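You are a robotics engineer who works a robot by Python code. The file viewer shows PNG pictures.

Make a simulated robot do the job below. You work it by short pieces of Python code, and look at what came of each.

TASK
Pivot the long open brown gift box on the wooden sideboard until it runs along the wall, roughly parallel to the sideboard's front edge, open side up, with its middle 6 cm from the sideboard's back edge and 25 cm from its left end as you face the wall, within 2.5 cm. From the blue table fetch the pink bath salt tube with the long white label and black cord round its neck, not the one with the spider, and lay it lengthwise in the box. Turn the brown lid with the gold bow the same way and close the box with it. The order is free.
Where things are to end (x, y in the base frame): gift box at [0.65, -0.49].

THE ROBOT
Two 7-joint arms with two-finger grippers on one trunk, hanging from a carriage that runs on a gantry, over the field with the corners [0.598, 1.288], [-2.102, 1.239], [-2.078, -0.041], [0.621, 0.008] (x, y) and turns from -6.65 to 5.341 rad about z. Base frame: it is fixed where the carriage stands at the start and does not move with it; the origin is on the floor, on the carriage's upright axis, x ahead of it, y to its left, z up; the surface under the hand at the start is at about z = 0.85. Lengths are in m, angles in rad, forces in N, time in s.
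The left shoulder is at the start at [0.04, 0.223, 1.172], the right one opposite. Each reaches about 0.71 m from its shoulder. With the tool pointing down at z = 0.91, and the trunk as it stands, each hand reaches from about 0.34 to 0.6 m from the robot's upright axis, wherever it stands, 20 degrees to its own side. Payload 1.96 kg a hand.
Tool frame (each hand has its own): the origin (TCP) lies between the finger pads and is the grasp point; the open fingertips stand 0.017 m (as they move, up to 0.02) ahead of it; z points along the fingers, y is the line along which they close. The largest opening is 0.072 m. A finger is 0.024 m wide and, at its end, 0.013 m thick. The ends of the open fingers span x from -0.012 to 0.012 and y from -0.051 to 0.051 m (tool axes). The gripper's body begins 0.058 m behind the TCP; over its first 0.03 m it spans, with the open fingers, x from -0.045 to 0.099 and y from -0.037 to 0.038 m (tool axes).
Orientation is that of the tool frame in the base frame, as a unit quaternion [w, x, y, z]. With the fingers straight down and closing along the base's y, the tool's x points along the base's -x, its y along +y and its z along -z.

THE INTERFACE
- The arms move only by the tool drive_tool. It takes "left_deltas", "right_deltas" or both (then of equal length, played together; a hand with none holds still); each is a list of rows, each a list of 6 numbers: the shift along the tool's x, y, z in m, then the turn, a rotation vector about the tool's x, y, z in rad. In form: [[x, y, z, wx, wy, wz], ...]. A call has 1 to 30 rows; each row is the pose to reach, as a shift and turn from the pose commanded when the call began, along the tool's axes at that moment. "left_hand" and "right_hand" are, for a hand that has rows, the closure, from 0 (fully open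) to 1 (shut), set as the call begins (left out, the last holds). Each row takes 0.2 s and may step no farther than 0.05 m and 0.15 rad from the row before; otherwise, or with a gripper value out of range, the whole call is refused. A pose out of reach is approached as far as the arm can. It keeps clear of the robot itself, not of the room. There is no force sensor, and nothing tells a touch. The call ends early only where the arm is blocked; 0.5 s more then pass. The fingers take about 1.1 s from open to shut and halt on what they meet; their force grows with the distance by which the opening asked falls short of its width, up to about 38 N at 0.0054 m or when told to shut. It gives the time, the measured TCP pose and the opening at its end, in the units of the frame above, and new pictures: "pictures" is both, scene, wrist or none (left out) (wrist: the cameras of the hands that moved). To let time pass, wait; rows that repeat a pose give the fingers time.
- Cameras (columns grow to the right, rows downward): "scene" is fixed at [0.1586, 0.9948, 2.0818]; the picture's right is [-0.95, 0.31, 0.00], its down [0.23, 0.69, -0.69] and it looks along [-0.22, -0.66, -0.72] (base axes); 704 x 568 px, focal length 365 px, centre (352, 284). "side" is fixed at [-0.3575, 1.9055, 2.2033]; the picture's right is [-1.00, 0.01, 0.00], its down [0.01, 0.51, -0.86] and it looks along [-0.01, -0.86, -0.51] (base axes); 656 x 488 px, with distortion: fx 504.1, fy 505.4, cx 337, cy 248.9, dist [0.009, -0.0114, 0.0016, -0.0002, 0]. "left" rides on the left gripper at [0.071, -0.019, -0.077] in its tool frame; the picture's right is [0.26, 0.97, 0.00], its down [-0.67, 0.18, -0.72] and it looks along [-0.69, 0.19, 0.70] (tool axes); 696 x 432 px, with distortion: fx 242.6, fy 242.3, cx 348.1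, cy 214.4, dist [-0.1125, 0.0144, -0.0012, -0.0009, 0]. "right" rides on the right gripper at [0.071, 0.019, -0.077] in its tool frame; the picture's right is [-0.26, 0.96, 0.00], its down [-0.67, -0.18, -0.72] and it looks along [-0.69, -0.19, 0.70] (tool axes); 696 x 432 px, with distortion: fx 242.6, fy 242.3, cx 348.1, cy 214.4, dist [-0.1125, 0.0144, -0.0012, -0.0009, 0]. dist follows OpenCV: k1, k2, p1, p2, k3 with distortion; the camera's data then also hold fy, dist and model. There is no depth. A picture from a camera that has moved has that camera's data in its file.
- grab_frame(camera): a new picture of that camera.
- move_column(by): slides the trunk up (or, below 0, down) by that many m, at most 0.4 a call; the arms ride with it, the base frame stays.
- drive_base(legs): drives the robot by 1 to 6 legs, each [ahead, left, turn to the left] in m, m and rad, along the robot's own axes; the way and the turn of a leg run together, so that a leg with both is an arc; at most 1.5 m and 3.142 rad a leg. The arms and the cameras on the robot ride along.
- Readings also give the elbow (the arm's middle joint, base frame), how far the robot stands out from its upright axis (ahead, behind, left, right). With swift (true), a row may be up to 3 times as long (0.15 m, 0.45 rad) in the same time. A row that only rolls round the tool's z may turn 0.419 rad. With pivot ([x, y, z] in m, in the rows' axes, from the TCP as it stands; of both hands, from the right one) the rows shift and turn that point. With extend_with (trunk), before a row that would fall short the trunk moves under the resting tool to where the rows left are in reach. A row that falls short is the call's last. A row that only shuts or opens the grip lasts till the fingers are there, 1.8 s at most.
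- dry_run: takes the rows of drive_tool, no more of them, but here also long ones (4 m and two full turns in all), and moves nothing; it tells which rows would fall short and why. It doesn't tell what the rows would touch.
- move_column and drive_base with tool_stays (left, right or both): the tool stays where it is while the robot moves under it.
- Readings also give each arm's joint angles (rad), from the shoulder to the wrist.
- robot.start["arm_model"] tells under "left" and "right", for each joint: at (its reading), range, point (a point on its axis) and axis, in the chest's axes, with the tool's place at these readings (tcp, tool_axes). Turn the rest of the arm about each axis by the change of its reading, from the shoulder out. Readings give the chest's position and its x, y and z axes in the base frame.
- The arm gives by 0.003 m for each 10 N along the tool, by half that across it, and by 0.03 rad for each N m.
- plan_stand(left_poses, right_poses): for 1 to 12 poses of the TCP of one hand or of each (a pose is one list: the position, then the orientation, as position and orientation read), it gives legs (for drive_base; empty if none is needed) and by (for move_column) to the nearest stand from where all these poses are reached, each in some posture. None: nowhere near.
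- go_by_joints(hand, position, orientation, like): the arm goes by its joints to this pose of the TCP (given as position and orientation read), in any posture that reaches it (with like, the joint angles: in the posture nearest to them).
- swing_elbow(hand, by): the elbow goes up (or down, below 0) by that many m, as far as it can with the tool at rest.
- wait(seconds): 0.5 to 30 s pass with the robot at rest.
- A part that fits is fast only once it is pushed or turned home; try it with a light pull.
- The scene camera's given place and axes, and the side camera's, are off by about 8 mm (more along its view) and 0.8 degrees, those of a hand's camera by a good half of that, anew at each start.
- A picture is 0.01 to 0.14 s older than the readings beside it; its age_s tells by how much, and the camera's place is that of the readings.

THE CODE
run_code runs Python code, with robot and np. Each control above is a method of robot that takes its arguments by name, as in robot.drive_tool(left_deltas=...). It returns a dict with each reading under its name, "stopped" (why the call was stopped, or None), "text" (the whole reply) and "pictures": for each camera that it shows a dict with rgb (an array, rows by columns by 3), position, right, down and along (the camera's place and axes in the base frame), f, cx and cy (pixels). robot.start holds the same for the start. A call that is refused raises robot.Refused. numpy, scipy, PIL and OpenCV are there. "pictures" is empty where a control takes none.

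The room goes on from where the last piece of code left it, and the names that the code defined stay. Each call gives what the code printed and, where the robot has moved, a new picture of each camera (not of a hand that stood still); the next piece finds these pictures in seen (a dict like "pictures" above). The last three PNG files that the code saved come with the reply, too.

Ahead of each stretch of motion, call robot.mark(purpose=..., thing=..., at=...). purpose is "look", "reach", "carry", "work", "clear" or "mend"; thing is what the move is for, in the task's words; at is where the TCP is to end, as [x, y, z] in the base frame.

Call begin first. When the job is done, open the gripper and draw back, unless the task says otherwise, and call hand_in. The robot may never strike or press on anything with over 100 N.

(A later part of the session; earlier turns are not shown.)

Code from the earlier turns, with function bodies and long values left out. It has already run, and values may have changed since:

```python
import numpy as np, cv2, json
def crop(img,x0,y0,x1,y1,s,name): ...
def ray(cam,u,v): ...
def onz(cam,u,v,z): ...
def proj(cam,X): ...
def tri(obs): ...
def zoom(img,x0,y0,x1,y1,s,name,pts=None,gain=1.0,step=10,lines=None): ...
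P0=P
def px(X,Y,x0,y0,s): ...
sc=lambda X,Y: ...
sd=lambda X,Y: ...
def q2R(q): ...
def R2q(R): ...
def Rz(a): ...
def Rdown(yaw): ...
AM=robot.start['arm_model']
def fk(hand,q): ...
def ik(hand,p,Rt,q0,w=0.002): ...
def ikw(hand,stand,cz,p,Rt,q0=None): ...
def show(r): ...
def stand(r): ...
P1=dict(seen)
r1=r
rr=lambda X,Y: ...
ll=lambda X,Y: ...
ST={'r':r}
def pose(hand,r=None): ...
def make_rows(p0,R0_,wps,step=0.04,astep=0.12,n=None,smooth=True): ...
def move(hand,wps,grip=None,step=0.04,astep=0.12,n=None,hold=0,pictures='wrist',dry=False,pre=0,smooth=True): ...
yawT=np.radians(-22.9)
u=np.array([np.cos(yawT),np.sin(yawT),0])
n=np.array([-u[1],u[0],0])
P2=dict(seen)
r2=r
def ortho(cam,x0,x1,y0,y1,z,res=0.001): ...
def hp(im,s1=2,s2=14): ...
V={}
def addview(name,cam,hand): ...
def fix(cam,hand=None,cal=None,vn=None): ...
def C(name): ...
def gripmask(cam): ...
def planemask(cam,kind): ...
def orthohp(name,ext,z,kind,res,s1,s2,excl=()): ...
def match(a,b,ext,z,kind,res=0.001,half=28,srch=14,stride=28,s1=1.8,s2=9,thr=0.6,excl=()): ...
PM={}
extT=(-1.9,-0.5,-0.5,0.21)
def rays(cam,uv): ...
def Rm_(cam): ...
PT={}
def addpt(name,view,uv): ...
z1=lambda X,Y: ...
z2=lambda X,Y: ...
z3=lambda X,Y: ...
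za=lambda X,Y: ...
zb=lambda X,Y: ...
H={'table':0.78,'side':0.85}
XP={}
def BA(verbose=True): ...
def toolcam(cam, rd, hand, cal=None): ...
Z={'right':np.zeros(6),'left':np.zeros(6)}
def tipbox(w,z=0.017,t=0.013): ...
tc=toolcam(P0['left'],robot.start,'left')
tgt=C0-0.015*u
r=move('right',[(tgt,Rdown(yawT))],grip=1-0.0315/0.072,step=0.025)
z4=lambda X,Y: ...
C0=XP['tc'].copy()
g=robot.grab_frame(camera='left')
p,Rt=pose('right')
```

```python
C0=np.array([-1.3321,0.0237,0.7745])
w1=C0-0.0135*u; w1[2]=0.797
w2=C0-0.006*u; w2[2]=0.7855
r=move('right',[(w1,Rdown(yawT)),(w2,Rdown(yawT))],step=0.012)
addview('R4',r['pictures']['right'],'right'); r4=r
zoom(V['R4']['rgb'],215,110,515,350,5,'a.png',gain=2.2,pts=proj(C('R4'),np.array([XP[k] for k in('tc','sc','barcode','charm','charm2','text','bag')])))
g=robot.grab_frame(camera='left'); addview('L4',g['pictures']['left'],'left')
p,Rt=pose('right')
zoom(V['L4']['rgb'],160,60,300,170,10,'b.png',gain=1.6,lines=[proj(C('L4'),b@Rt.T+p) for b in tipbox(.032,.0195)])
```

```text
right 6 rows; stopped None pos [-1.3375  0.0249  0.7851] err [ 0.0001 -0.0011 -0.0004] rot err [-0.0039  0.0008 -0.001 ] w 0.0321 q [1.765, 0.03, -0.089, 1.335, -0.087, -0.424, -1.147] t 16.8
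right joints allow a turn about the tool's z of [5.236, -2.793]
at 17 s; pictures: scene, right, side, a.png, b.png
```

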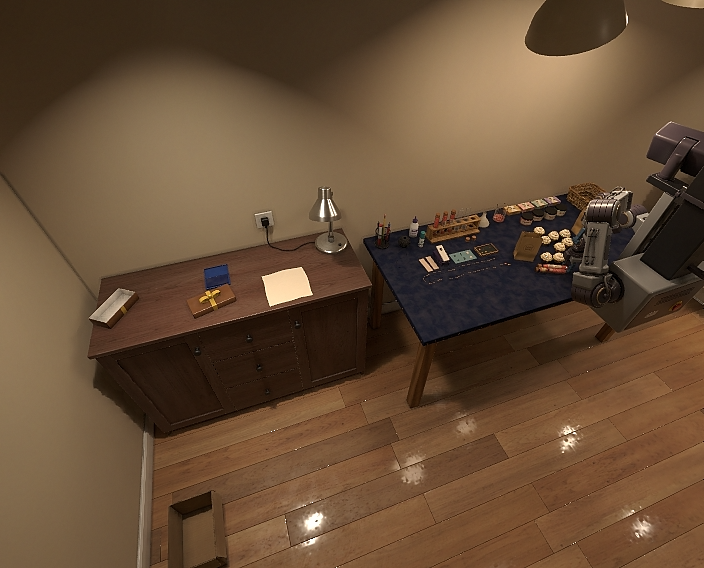

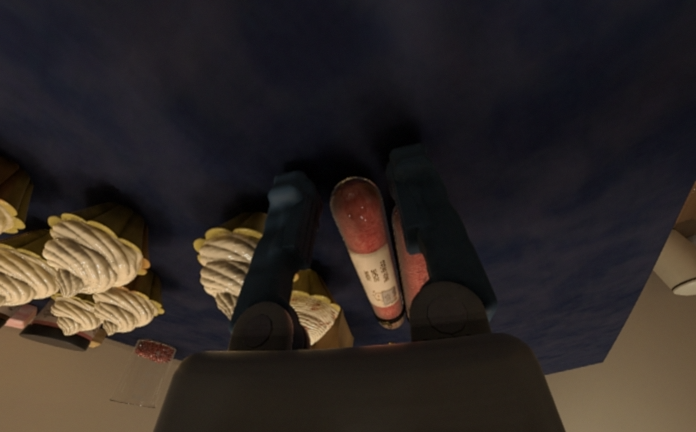

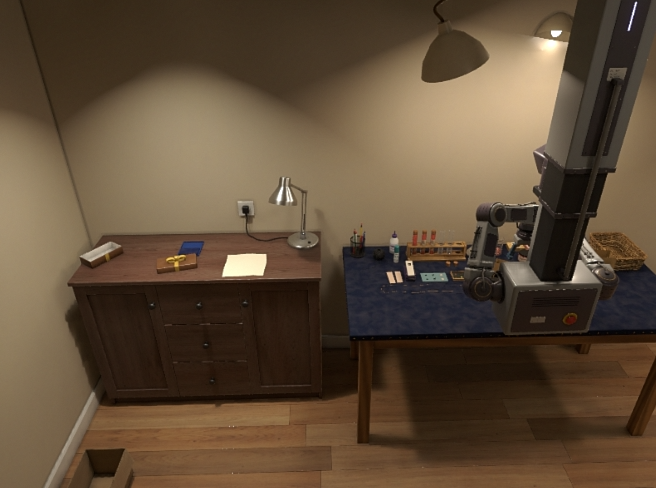

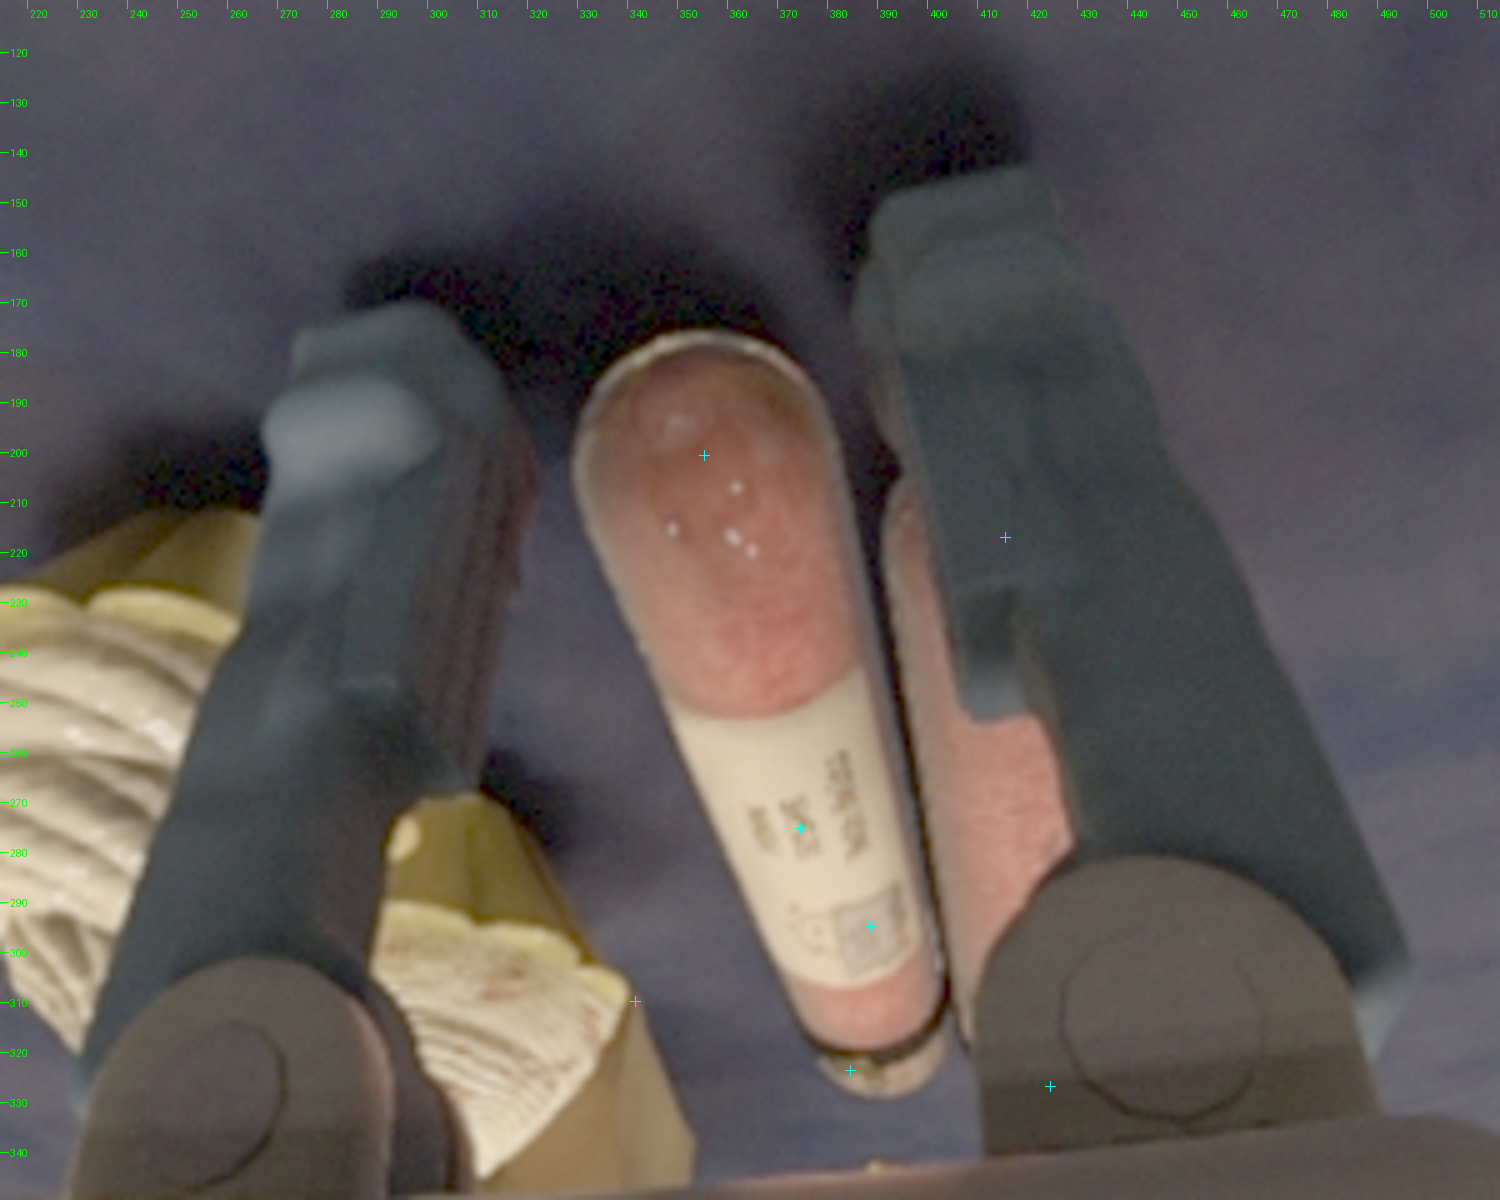

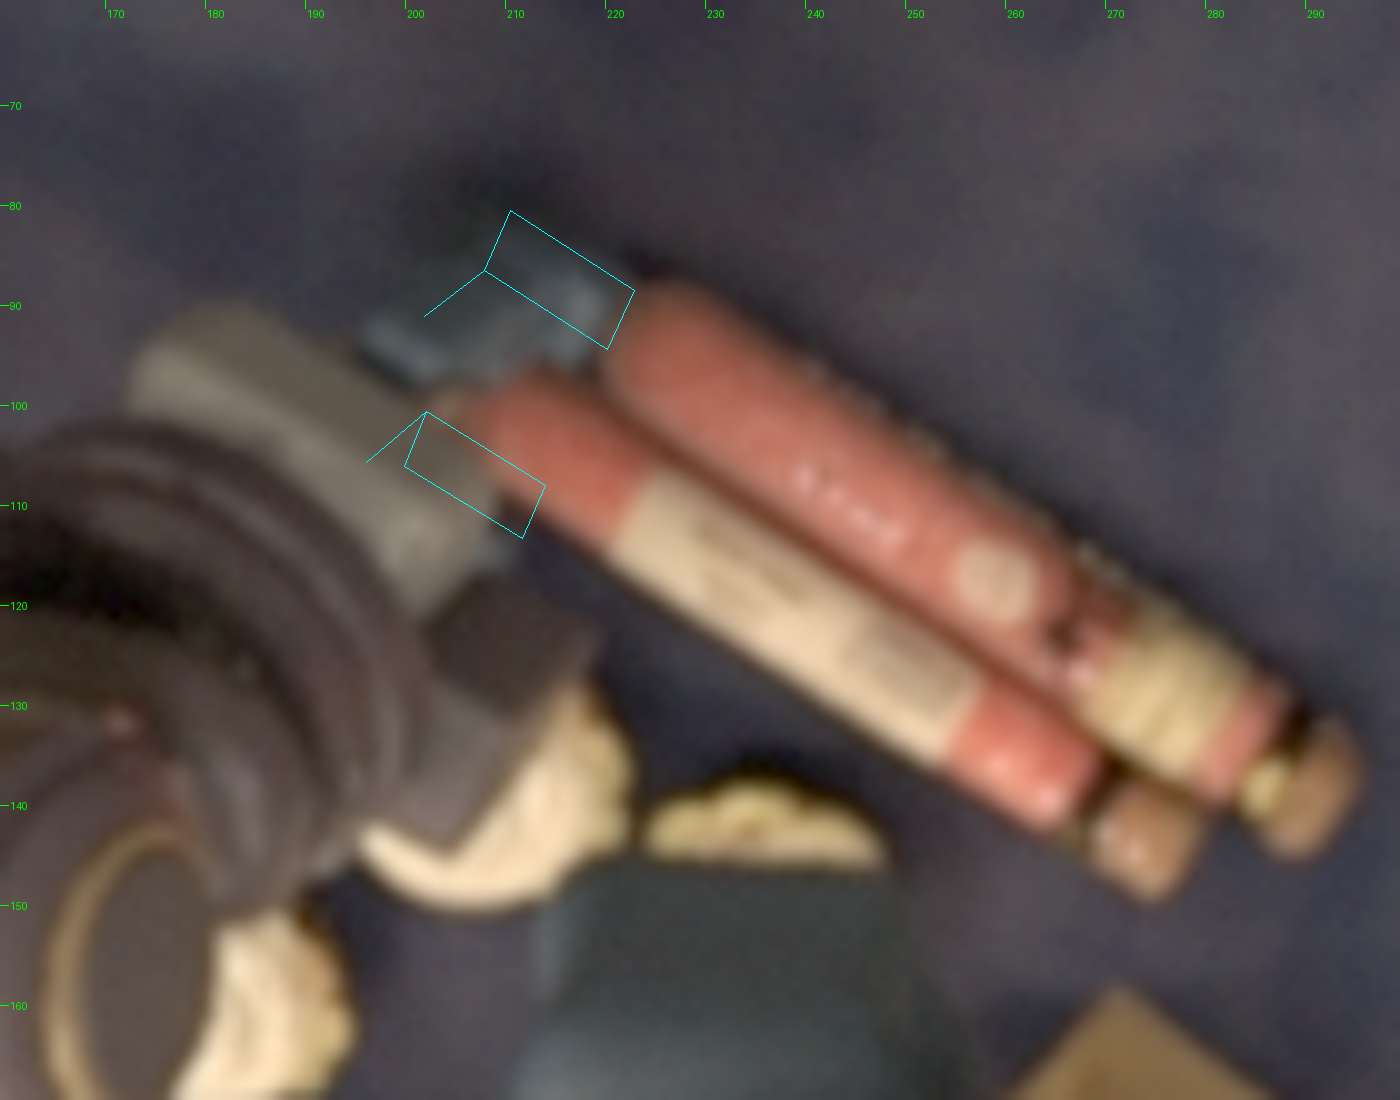

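```python
def grip(hand,val,pictures='none'):
    r=robot.drive_tool(**{hand+'_deltas':[[0]*6],hand+'_hand':float(val)},pictures=pictures); ST['r']=r
    print(hand,'grip',val,'w',r[hand+'_width'],'pos',r[hand+'_position'],r['stopped'],'t',r['time']); return r
robot.mark(purpose='work',thing='pink bath salt tube with the long white label: draw it out from beside the spider tube',at=(w2-0.088*u).tolist())
r=grip('right',1-0.021/0.072)
if 0.0215<r['right_width']<0.027:
    p,_=pose('right')
    tgt=w2-0.088*u-0.001*n
    r=move('right',[(w2-0.02*u-0.001*n+[0,0,0.002],Rdown(yawT)),(tgt+[0,0,0.001],Rdown(yawT))],step=0.016)
    addview('R5',r['pictures']['right'],'right'); r5=r
    zoom(V['R5']['rgb'],215,110,515,350,5,'a.png',gain=2.2)
g=robot.grab_frame(camera='left'); addview('L5',g['pictures']['left'],'left')
zoom(V['L5']['rgb'],130,40,310,170,8,'b.png',gain=1.6,pts=[PT[k]['L1'] for k in('sc','charm','bag')])
```

```text
right grip 0.7083333333333333 w 0.0239 pos [-1.3373, 0.0249, 0.7849] None t 17.7
right 8 rows; stopped None pos [-1.4203  0.0603  0.7869] err [-0.0012  0.0009  0.0004] rot err [ 0.0055 -0.0032  0.0029] w 0.0239 q [1.806, 0.188, -0.227, 1.459, -0.19, -0.346, -1.311] t 19.8
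right joints allow a turn about the tool's z of [5.236, -2.443]
at 20 s; pictures: scene, right, side, a.png, b.png
```

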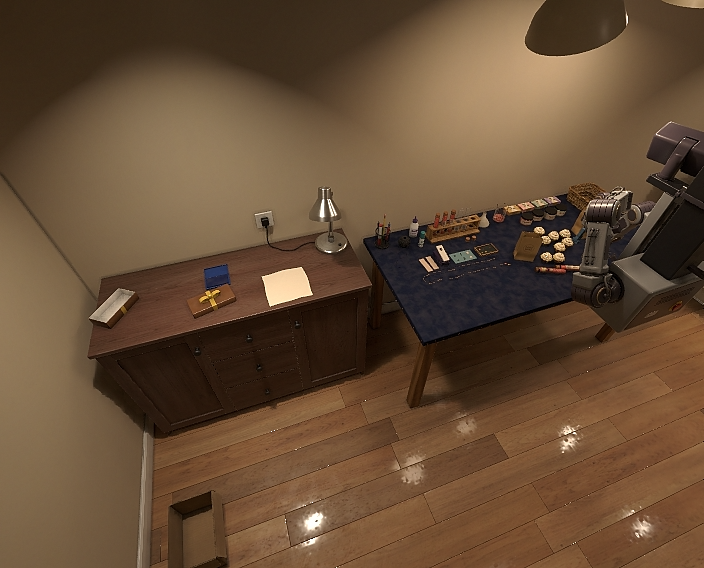

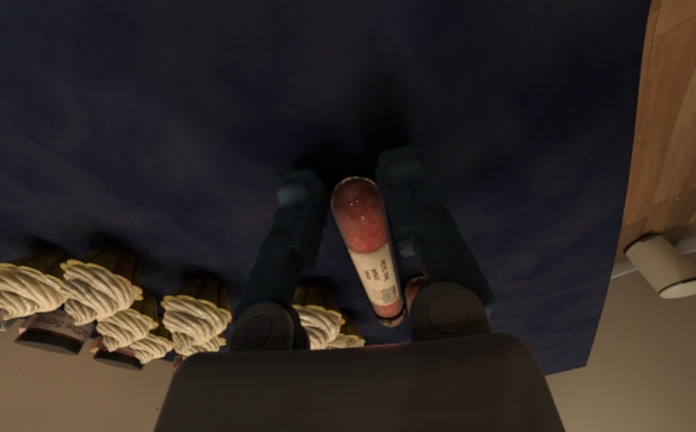

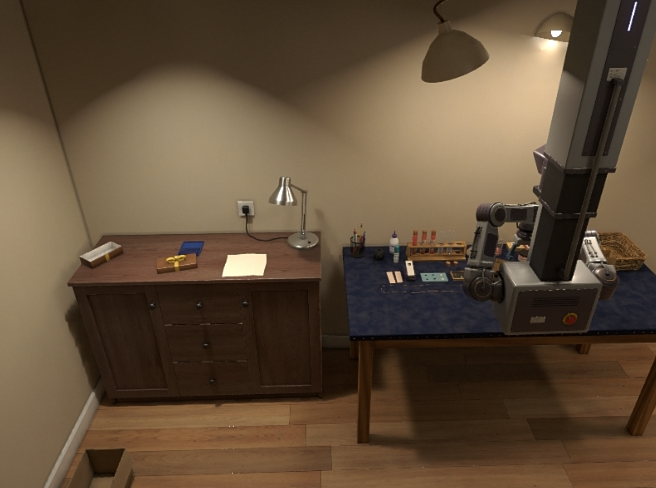

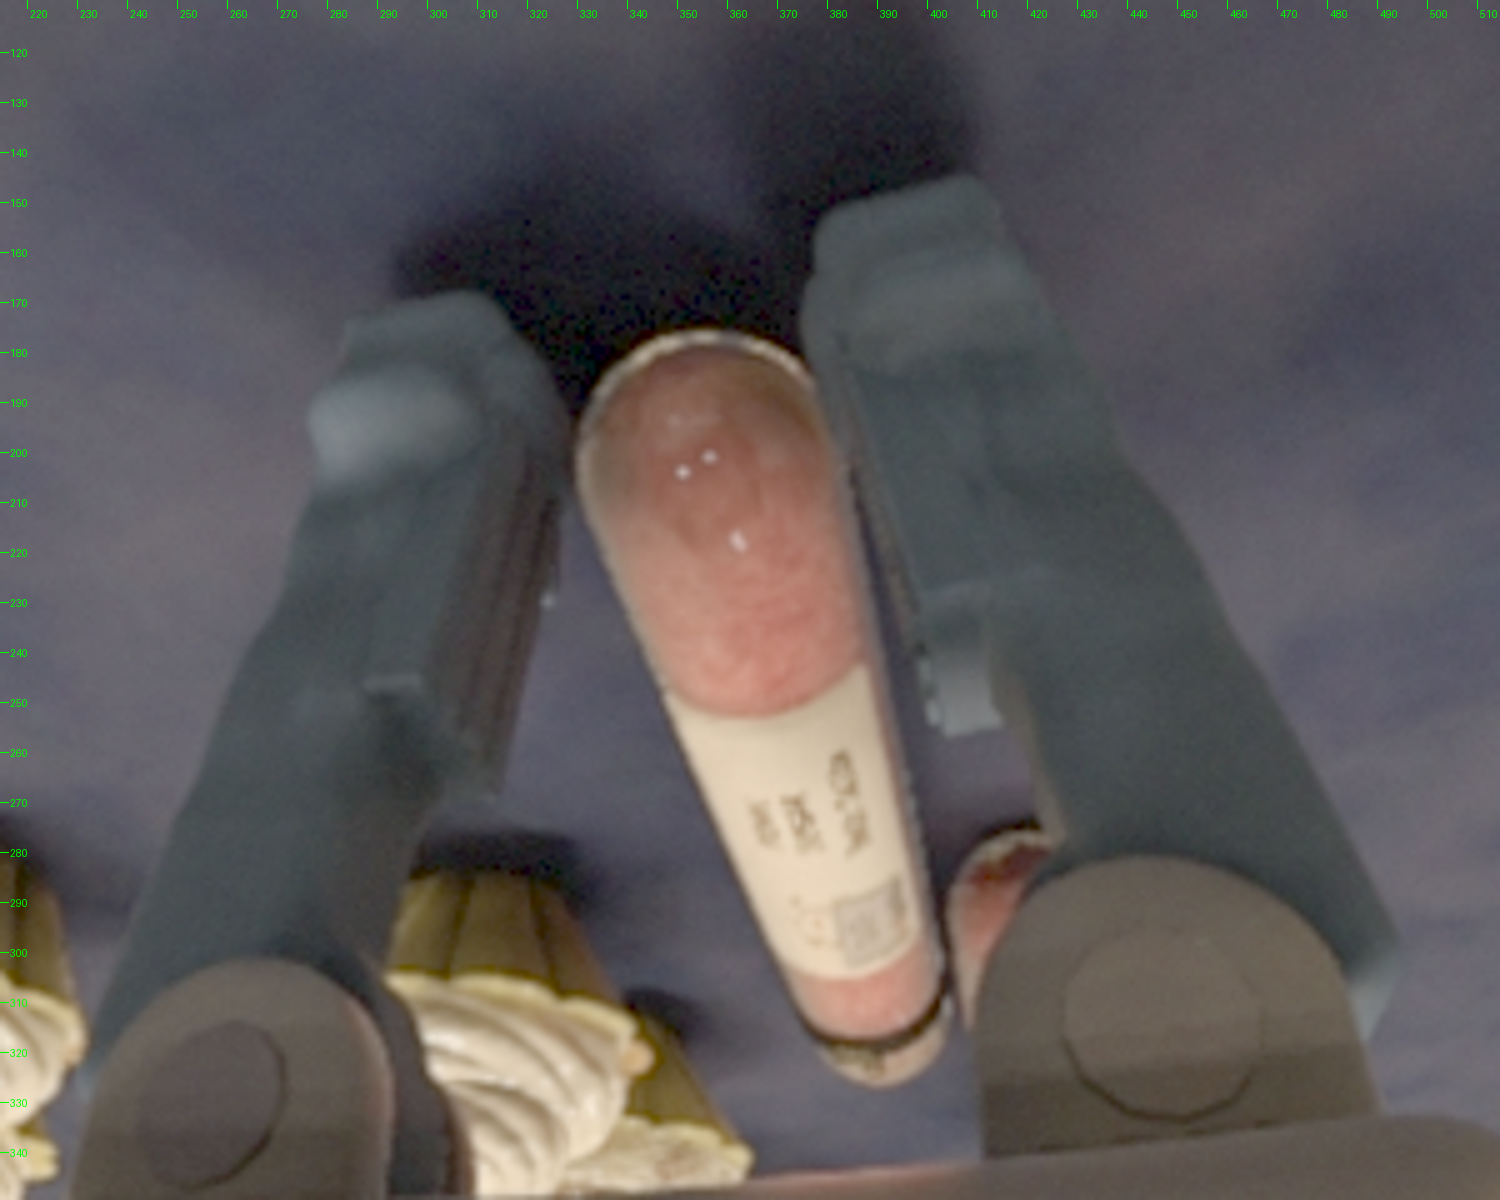

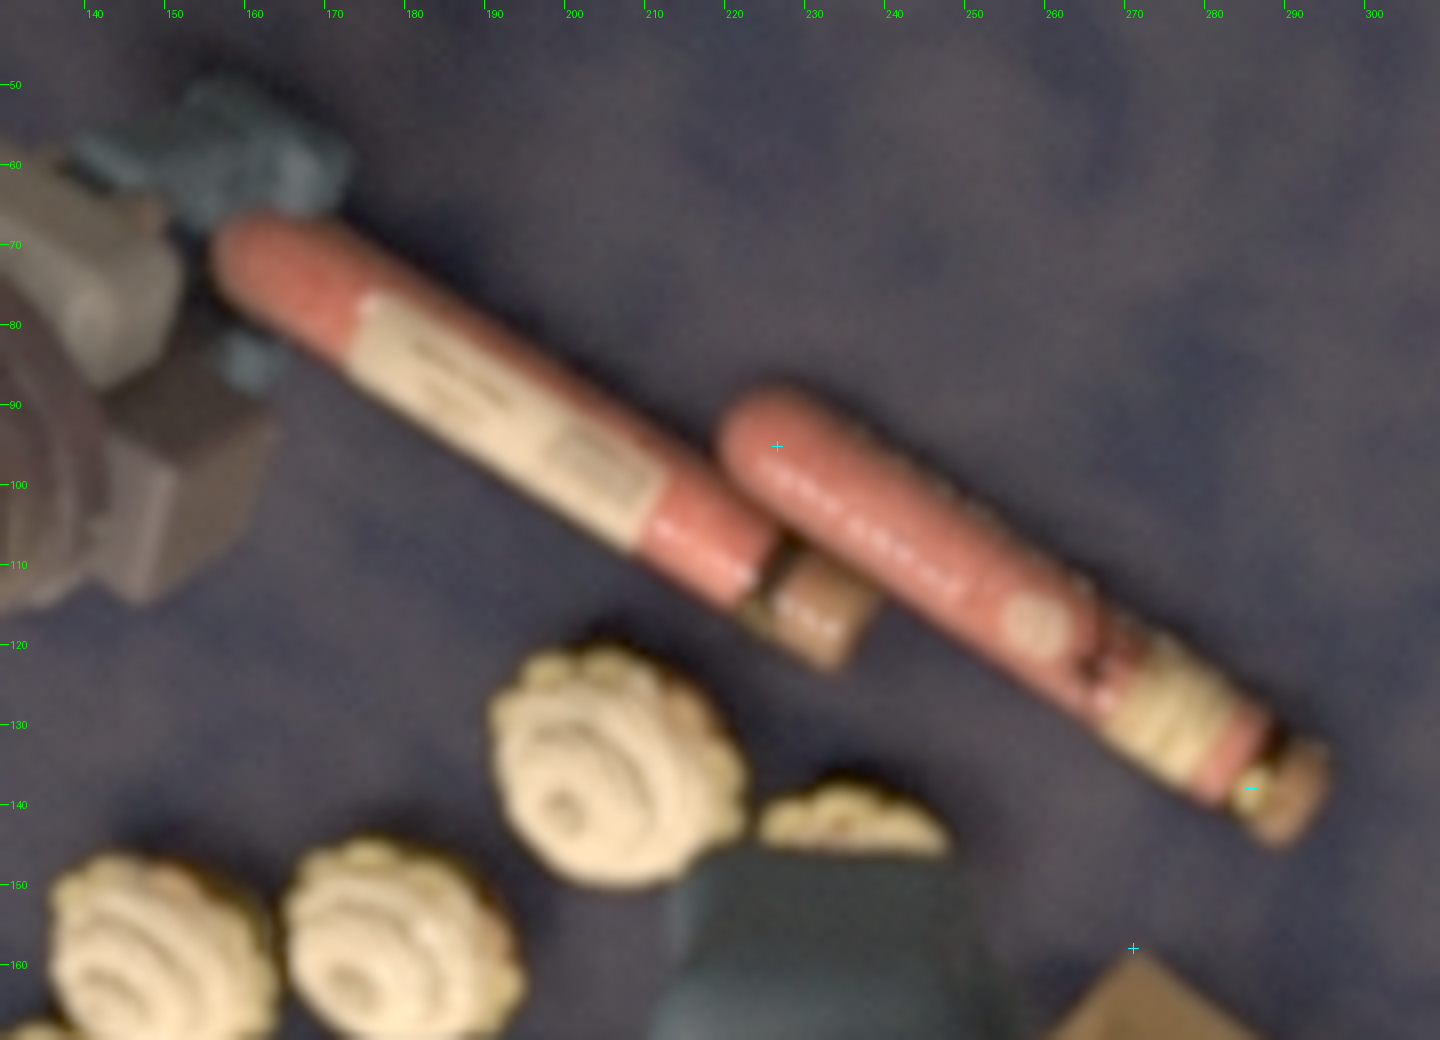

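```python
p,Rt=pose('right')
mid=p+0.066*u; mid[2]=0.7853
robot.mark(purpose='reach',thing='middle of the pink bath salt tube with the long white label',at=mid.tolist())
r=move('right',[(mid,Rdown(yawT))],grip=1-0.035/0.072,step=0.02,pre=2)
addview('R6',r['pictures']['right'],'right'); r6=r
zoom(V['R6']['rgb'],215,20,515,350,4,'a.png',gain=2.2)
g=robot.grab_frame(camera='left'); addview('L6',g['pictures']['left'],'left')
zoom(V['L6']['rgb'],130,40,310,170,8,'b.png',gain=1.6,pts=[PT[k]['L1'] for k in('sc','charm','bag')])
```

```text
right 8 rows; stopped None pos [-1.3586  0.0332  0.7851] err [ 0.0009 -0.0014 -0.0002] rot err [-0.0039  0.0008  0.001 ] w 0.0348 q [1.775, 0.065, -0.129, 1.375, -0.12, -0.394, -1.18] t 22.2
right joints allow a turn about the tool's z of [5.236, -2.793]
at 22 s; pictures: scene, right, side, a.png, b.png
```

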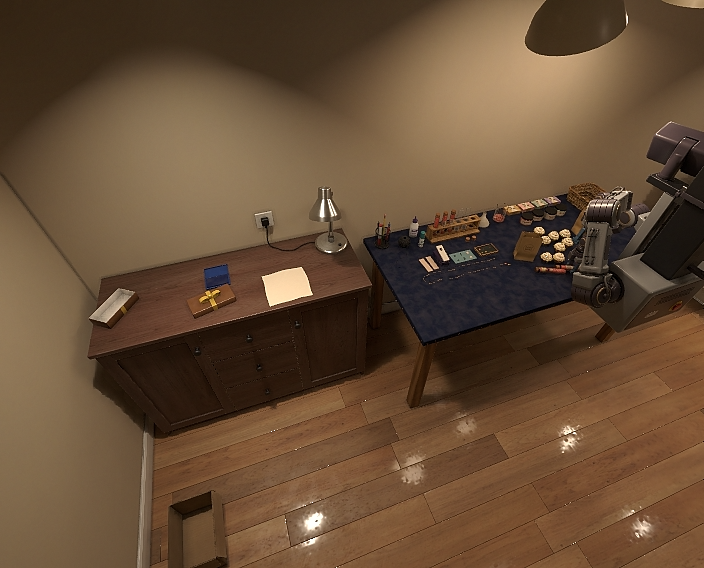

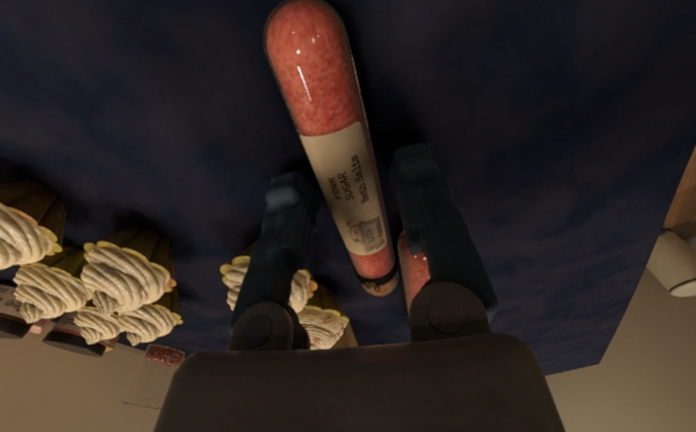

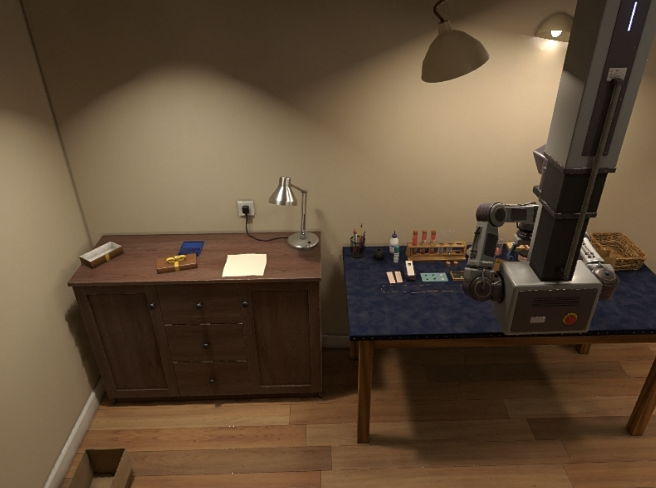

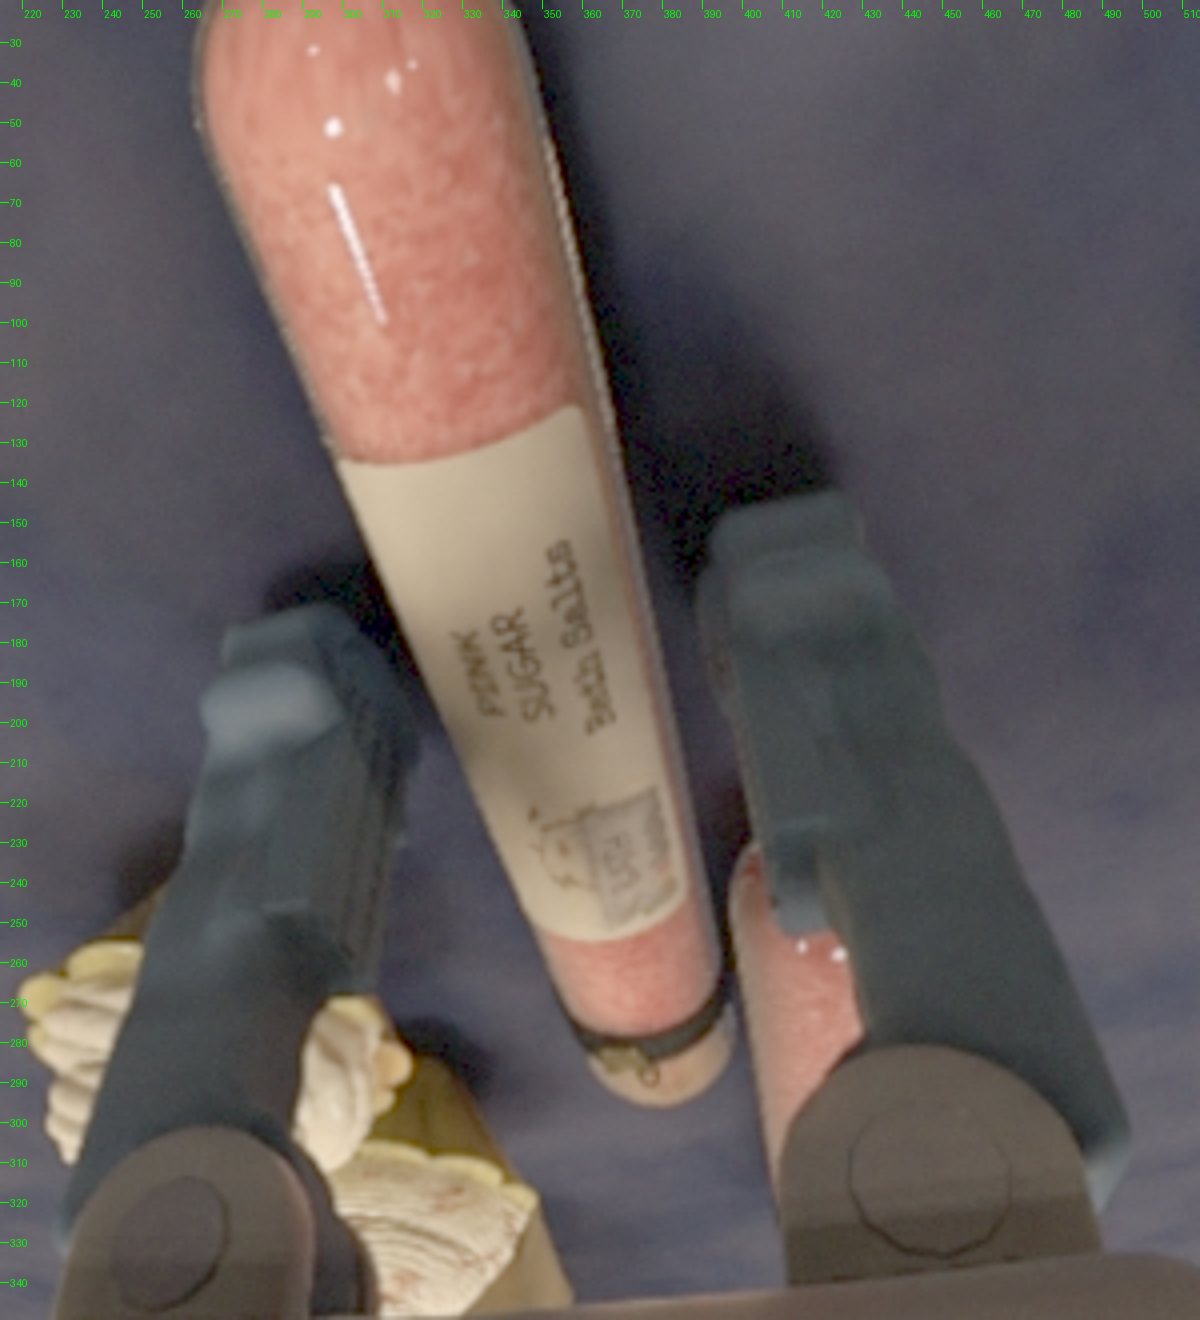

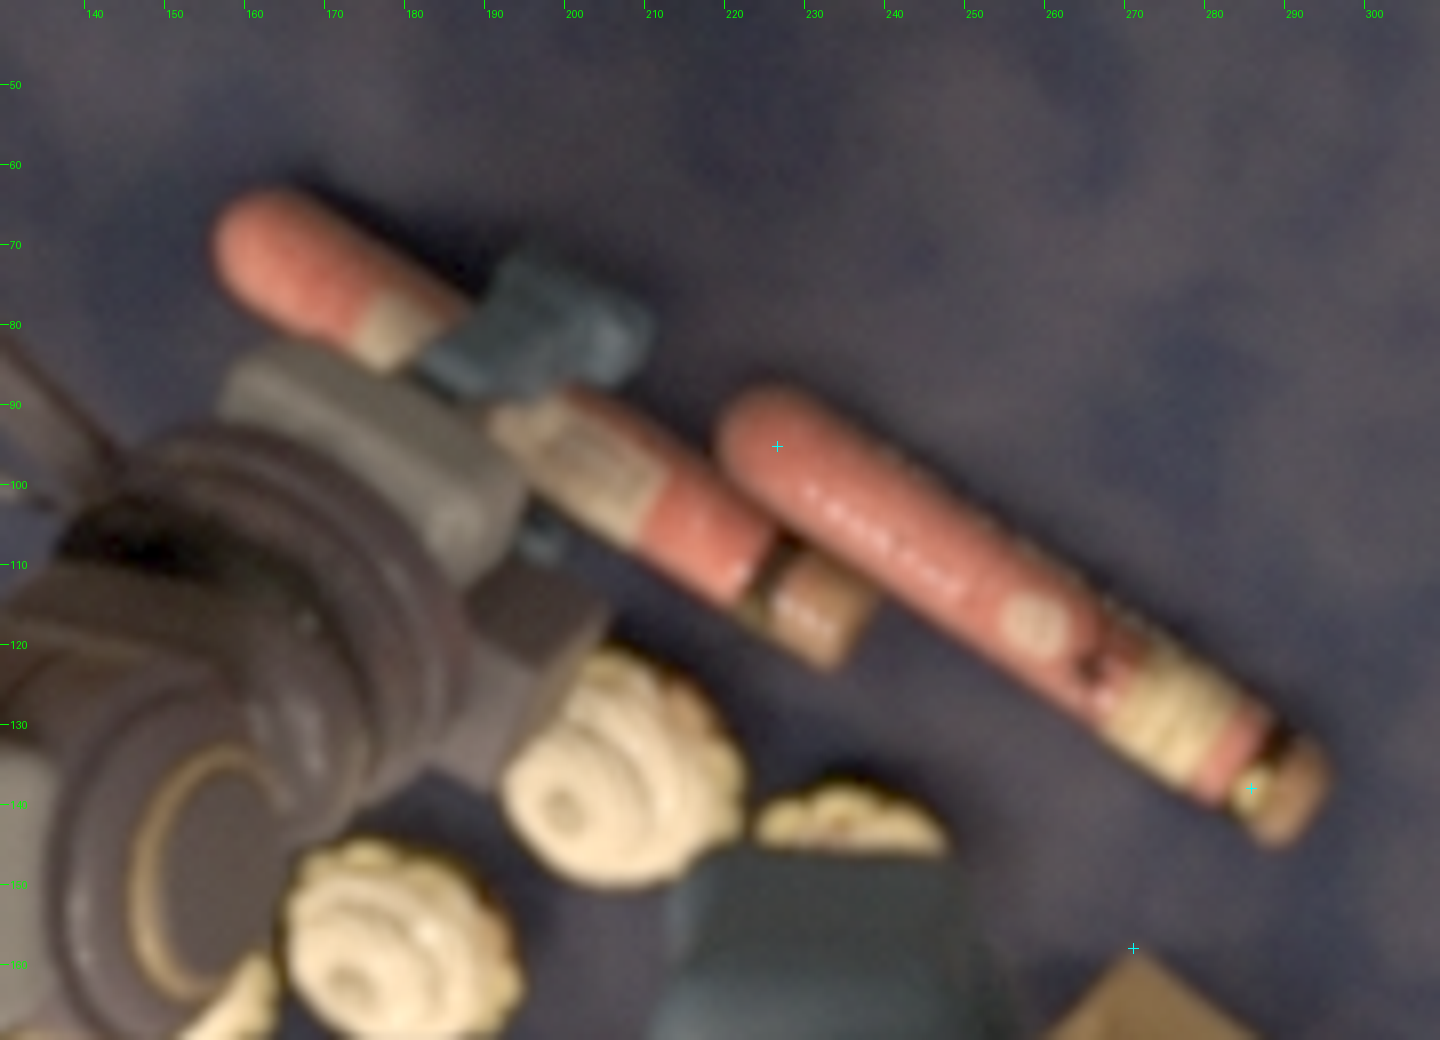

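```python
r=grip('right',1-0.020/0.072)
d2r=np.radians
def margin(hand,q):
    rg=np.array(AM[hand]['range']); return float(np.min(np.minimum(q-rg[:,0],rg[:,1]-q)))
qR=np.array([2.2,0.0,0.0,1.5,0,-0.7,-1.2]); qL=np.array([2.2,0,0.2,1.5,0.1,-0.7,-0.5])
tasks=[('left','boxS',[0.765,-0.277,0.895],-122),('left','boxT',[0.65,-0.445,0.895],180),('right','tube',[0.65,-0.487,0.878],0),('right','lidT',[0.65,-0.487,0.99],0),('right','lidS',[0.406,-0.224,0.905],14),('left','lidS',[0.406,-0.224,0.905],-166),('left','lidT',[0.65,-0.487,0.925],180)]
for st in [(0.60,0.02,-90),(0.60,0.02,-80),(0.60,0.02,-72),(0.6,0.03,-60),(0.6,0.12,-60),(0.5,0.02,-90),(0.5,0.02,-60)]:
  for cz in(1.17,1.10):
    print(st,cz)
    for h,nm,p_,yw in tasks:
        q,e,pts=ikw(h,(st[0],st[1],d2r(st[2])),cz,p_,Rdown(d2r(yw)),qR if h=='right' else qL)
        print('   ',h,nm,q.round(2),'err %.4f'%e,'mg %.2f'%margin(h,q),'elbow',pts[3].round(2))
```

```text
elbow [ 0.75 -0.22  1.17]
    right tube [ 1.96 -0.34  0.16  0.9   0.04 -1.03 -1.06] err 0.0000 mg 0.06 elbow [ 0.52 -0.27  1.17]
    right lidT [ 2.18 -0.31  0.22  0.88  0.03 -1.27 -1.05] err 0.0001 mg 0.09 elbow [ 0.51 -0.26  1.22]
    right lidS [ 2.66 -0.38 -0.36  2.49 -0.51 -0.33 -1.68] err 0.0470 mg 0.02 elbow [ 0.5  -0.18  1.31]
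    left lidS [ 1.96 -0.38  1.49  1.59  1.12 -0.31 -1.01] err 0.1008 mg 0.02 elbow [ 0.74 -0.21  1.19]
    left lidT [ 2.03 -0.38  0.45  0.84  0.43 -1.08 -1.61] err 0.0319 mg 0.02 elbow [ 0.76 -0.22  1.18]
(0.6, 0.02, -72) 1.17
    left boxS [ 2.29 -0.27  0.43  1.94  0.17 -0.33 -0.45] err 0.0000 mg 0.14 elbow [ 0.81 -0.17  1.31]
    left boxT [ 1.72 -0.38  0.96  0.82  1.03 -0.51 -2.12] err 0.0478 mg 0.02 elbow [ 0.78 -0.21  1.19]
    right tube [ 1.89 -0.22  0.11  1.08  0.06 -0.79 -1.06] err 0.0000 mg 0.18 elbow [ 0.53 -0.31  1.22]
    right lidT [ 2.19 -0.19  0.17  1.2   0.05 -0.97 -1.05] err 0.0000 mg 0.21 elbow [ 0.52 -0.28  1.29]
    right lidS [ 2.08 -0.38 -0.67  2.49 -0.78  0.11 -1.74] err 0.0508 mg 0.02 elbow [ 0.55 -0.28  1.27]
    left lidS [ 1.39 -0.38  1.56  1.52  1.35  0.18 -1.35] err 0.1310 mg 0.02 elbow [ 0.78 -0.2   1.13]
    left lidT [ 1.83 -0.38  0.8   0.83  0.83 -0.69 -2.  ] err 0.0727 mg 0.02 elbow [ 0.79 -0.21  1.21]
(0.6, 0.02, -72) 1.1
    left boxS [ 2.52 -0.19  0.5   2.    0.16 -0.5  -0.44] err 0.0000 mg 0.21 elbow [ 0.82 -0.13  1.29]
    left boxT [ 1.95 -0.38  0.9   0.93  0.95 -0.73 -1.99] err 0.0443 mg 0.02 elbow [ 0.78 -0.2   1.17]
    right tube [ 2.09 -0.2   0.15  1.18  0.05 -0.89 -1.05] err 0.0000 mg 0.20 elbow [ 0.53 -0.29  1.2 ]
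    right lidT [ 2.32 -0.17  0.19  1.17  0.05 -1.13 -1.05] err 0.0000 mg 0.23 elbow [ 0.51 -0.27  1.25]
    right lidS [ 2.49 -0.38 -0.68  2.49 -0.68 -0.34 -1.75] err 0.0721 mg 0.02 elbow [ 0.53 -0.22  1.28]
    left lidS [ 2.02 -0.38  1.5   1.66  1.03 -0.33 -1.03] err 0.1267 mg 0.02 elbow [ 0.77 -0.19  1.2 ]
    left lidT [ 2.03 -0.38  0.73  0.9   0.7  -0.89 -1.86] err 0.0703 mg 0.02 elbow [ 0.78 -0.19  1.19]
(0.6, 0.03, -60) 1.17
    left boxS [ 2.19 -0.38  0.57  1.66  0.3  -0.49 -0.59] err 0.0000 mg 0.02 elbow [ 0.82 -0.13  1.29]
    left boxT [ 1.58 -0.38  1.36  0.85  1.2  -0.12 -2.4 ] err 0.1033 mg 0.02 elbow [ 0.82 -0.16  1.17]
    right tube [ 2.    0.    0.04  1.37  0.05 -0.64 -1.06] err 0.0000 mg 0.41 elbow [ 0.55 -0.33  1.25]
    right lidT [ 2.31  0.01  0.05  1.47  0.06 -0.84 -1.06] err 0.0000 mg 0.41 elbow [ 0.53 -0.3   1.33]
    right lidS [ 2.11  1.72  0.71  2.49  1.45  0.2  -2.08] err 0.0688 mg 0.02 elbow [ 0.2  -0.24  1.14]
    left lidS [ 1.23 -0.38  1.58  1.57  1.34  0.32 -1.57] err 0.1685 mg 0.02 elbow [ 0.82 -0.14  1.09]
    left lidT [ 1.71 -0.38  1.22  0.86  1.07 -0.31 -2.31] err 0.1304 mg 0.02 elbow [ 0.82 -0.15  1.19]
(0.6, 0.03, -60) 1.1
    left boxS [ 2.45 -0.37  0.57  1.73  0.14 -0.64 -0.5 ] err 0.0000 mg 0.03 elbow [ 0.8  -0.09  1.27]
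    left boxT [ 1.85 -0.38  1.22  0.96  1.12 -0.43 -2.21] err 0.1005 mg 0.02 elbow [ 0.82 -0.15  1.16]
    right tube [ 2.21  0.01  0.04  1.46  0.05 -0.75 -1.06] err 0.0000 mg 0.41 elbow [ 0.54 -0.31  1.23]
    right lidT [ 2.46  0.01  0.05  1.44  0.06 -1.01 -1.07] err 0.0000 mg 0.41 elbow [ 0.52 -0.28  1.28]
    right lidS [ 2.95  0.5  -0.54  2.49  0.32 -0.36 -2.02] err 0.0960 mg 0.02 elbow [ 0.34 -0.24  1.31]
    left lidS [ 2.17 -0.38  1.5   1.76  0.84 -0.39 -1.06] err 0.1641 mg 0.02 elbow [ 0.8  -0.12  1.23]
    left lidT [ 1.97 -0.38  1.09  0.96  0.94 -0.59 -2.13] err 0.1287 mg 0.02 elbow [ 0.82 -0.14  1.18]
(0.6, 0.12, -60) 1.17
    left boxS [ 1.72 -0.38  0.96  0.85  1.11 -0.53 -1.33] err 0.0080 mg 0.02 elbow [ 0.83 -0.06  1.19]
    left boxT [ 1.63 -0.38  1.19  0.78  0.98 -0.27 -2.37] err 0.1663 mg 0.02 elbow [ 0.82 -0.07  1.17]
    right tube [ 1.66  0.07  0.    0.62  0.02 -1.04 -1.14] err 0.0001 mg 0.48 elbow [ 0.54 -0.26  1.17]
    right lidT [ 1.98  0.07 -0.02  0.82  0.03 -1.16 -1.14] err 0.0001 mg 0.47 elbow [ 0.54 -0.25  1.25]
    right lidS [ 2.13 -0.11 -0.89  2.49 -0.77  0.07 -1.88] err 0.0023 mg 0.02 elbow [ 0.55 -0.22  1.29]
    left lidS [ 1.34 -0.38  1.58  1.4   1.23  0.24 -1.73] err 0.1884 mg 0.02 elbow [ 0.82 -0.06  1.12]
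    left lidT [ 1.74 -0.38  1.06  0.79  0.85 -0.42 -2.27] err 0.1949 mg 0.02 elbow [ 0.83 -0.06  1.2 ]
(0.6, 0.12, -60) 1.1
    left boxS [ 1.97 -0.38  0.89  0.97  1.03 -0.75 -1.21] err 0.0048 mg 0.02 elbow [ 0.82 -0.05  1.17]
    left boxT [ 1.86 -0.38  1.07  0.87  0.89 -0.52 -2.19] err 0.1627 mg 0.02 elbow [ 0.82 -0.06  1.15]
    right tube [ 1.88  0.07 -0.01  0.79  0.03 -1.09 -1.14] err 0.0001 mg 0.47 elbow [ 0.54 -0.26  1.15]
    right lidT [ 2.09  0.06 -0.03  0.77  0.03 -1.32 -1.15] err 0.0001 mg 0.46 elbow [ 0.53 -0.24  1.2 ]
    right lidS [ 2.95  0.4  -0.49  2.49  0.26 -0.3  -1.94] err 0.0196 mg 0.02 elbow [ 0.36 -0.14  1.33]
    left lidS [ 1.91 -0.38  1.5   1.53  1.01 -0.26 -1.38] err 0.1860 mg 0.02 elbow [ 0.82 -0.05  1.18]
    left lidT [ 1.94 -0.38  0.96  0.85  0.73 -0.63 -2.09] err 0.1924 mg 0.02 elbow [ 0.82 -0.06  1.17]
(0.5, 0.02, -90) 1.17
    left boxS [ 2.38  0.17 -0.08  2.25  0.06 -0.11 -0.74] err 0.0000 mg 0.26 elbow [ 0.77 -0.22  1.34]
    left boxT [ 2.07 -0.21 -0.03  1.4  -0.16 -0.65 -1.3 ] err 0.0000 mg 0.19 elbow [ 0.67 -0.26  1.27]
    right tube [ 1.67 -0.38  0.93  0.77  0.89 -0.48 -1.78] err 0.1067 mg 0.02 elbow [ 0.39 -0.25  1.18]
    right lidT [ 2.   -0.38  0.82  0.89  0.74 -0.8  -1.56] err 0.1004 mg 0.02 elbow [ 0.39 -0.24  1.25]
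    right lidS [ 2.48 -0.3   0.48  2.35  0.08 -0.08 -1.27] err 0.0000 mg 0.10 elbow [ 0.37 -0.19  1.35]
    left lidS [ 1.83 -0.38  1.26  1.61  1.15 -0.22 -0.9 ] err 0.0003 mg 0.02 elbow [ 0.6  -0.25  1.22]
    left lidT [ 2.01 -0.19 -0.06  1.14 -0.21 -0.85 -1.27] err 0.0000 mg 0.21 elbow [ 0.68 -0.26  1.25]
(0.5, 0.02, -90) 1.1
    left boxS [ 2.67  0.14 -0.1   2.33  0.08 -0.33 -0.74] err 0.0000 mg 0.19 elbow [ 0.76 -0.16  1.32]
    left boxT [ 2.26 -0.2  -0.    1.47 -0.18 -0.77 -1.3 ] err 0.0000 mg 0.21 elbow [ 0.67 -0.23  1.24]
    right tube [ 1.87 -0.38  0.87  0.85  0.83 -0.67 -1.66] err 0.1015 mg 0.02 elbow [ 0.39 -0.25  1.15]
    right lidT [ 2.19 -0.38  0.69  0.92  0.49 -1.02 -1.35] err 0.1011 mg 0.02 elbow [ 0.39 -0.22  1.22]
    right lidS [ 2.76 -0.16  0.56  2.41  0.07 -0.32 -1.26] err 0.0000 mg 0.10 elbow [ 0.33 -0.14  1.33]
    left lidS [ 2.3  -0.38  1.18  1.74  0.77 -0.55 -0.68] err 0.0001 mg 0.02 elbow [ 0.6  -0.2   1.25]
    left lidT [ 2.18 -0.17 -0.04  1.18 -0.24 -0.98 -1.25] err 0.0000 mg 0.23 elbow [ 0.68 -0.25  1.22]
(0.5, 0.02, -60) 1.17
    left boxS [ 2.22 -0.27  0.28  1.72  0.07 -0.47 -0.74] err 0.0000 mg 0.13 elbow [ 0.75 -0.13  1.3 ]
    left boxT [ 1.73 -0.38  0.89  0.81  0.94 -0.57 -2.29] err 0.0613 mg 0.02 elbow [ 0.73 -0.16  1.19]
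    right tube [ 1.83 -0.18  0.12  0.96  0.12 -0.86 -0.93] err 0.0000 mg 0.22 elbow [ 0.5  -0.32  1.21]
    right lidT [ 2.13 -0.16  0.17  1.1   0.12 -1.02 -0.93] err 0.0000 mg 0.24 elbow [ 0.48 -0.3   1.28]
    right lidS [ 1.5   0.83  1.35  2.49  1.45  0.17 -1.2 ] err 0.0572 mg 0.02 elbow [ 0.27 -0.38  1.15]
    left lidS [ 1.42 -0.38  1.55  1.6   1.43  0.15 -1.46] err 0.0905 mg 0.02 elbow [ 0.72 -0.16  1.13]
    left lidT [ 1.83 -0.38  0.78  0.81  0.78 -0.7  -2.19] err 0.0896 mg 0.02 elbow [ 0.73 -0.16  1.21]
(0.5, 0.02, -60) 1.1
    left boxS [ 2.43 -0.22  0.33  1.78  0.07 -0.62 -0.73] err 0.0000 mg 0.18 elbow [ 0.75 -0.1   1.27]
    left boxT [ 1.95 -0.38  0.83  0.9   0.86 -0.77 -2.17] err 0.0574 mg 0.02 elbow [ 0.72 -0.16  1.17]
    right tube [ 2.03 -0.16  0.16  1.08  0.12 -0.94 -0.93] err 0.0000 mg 0.24 elbow [ 0.49 -0.31  1.19]
    right lidT [ 2.25 -0.15  0.18  1.06  0.12 -1.18 -0.93] err 0.0000 mg 0.25 elbow [ 0.47 -0.29  1.24]
    right lidS [ 1.88  0.82  1.4   2.49  1.45 -0.31 -1.2 ] err 0.0796 mg 0.02 elbow [ 0.27 -0.38  1.16]
    left lidS [ 2.06 -0.38  1.5   1.74  1.06 -0.36 -1.18] err 0.0849 mg 0.02 elbow [ 0.71 -0.14  1.21]
    left lidT [ 2.02 -0.38  0.7   0.88  0.64 -0.89 -2.04] err 0.0870 mg 0.02 elbow [ 0.72 -0.15  1.18]
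at 23 s; pictures: scene, right, side
```

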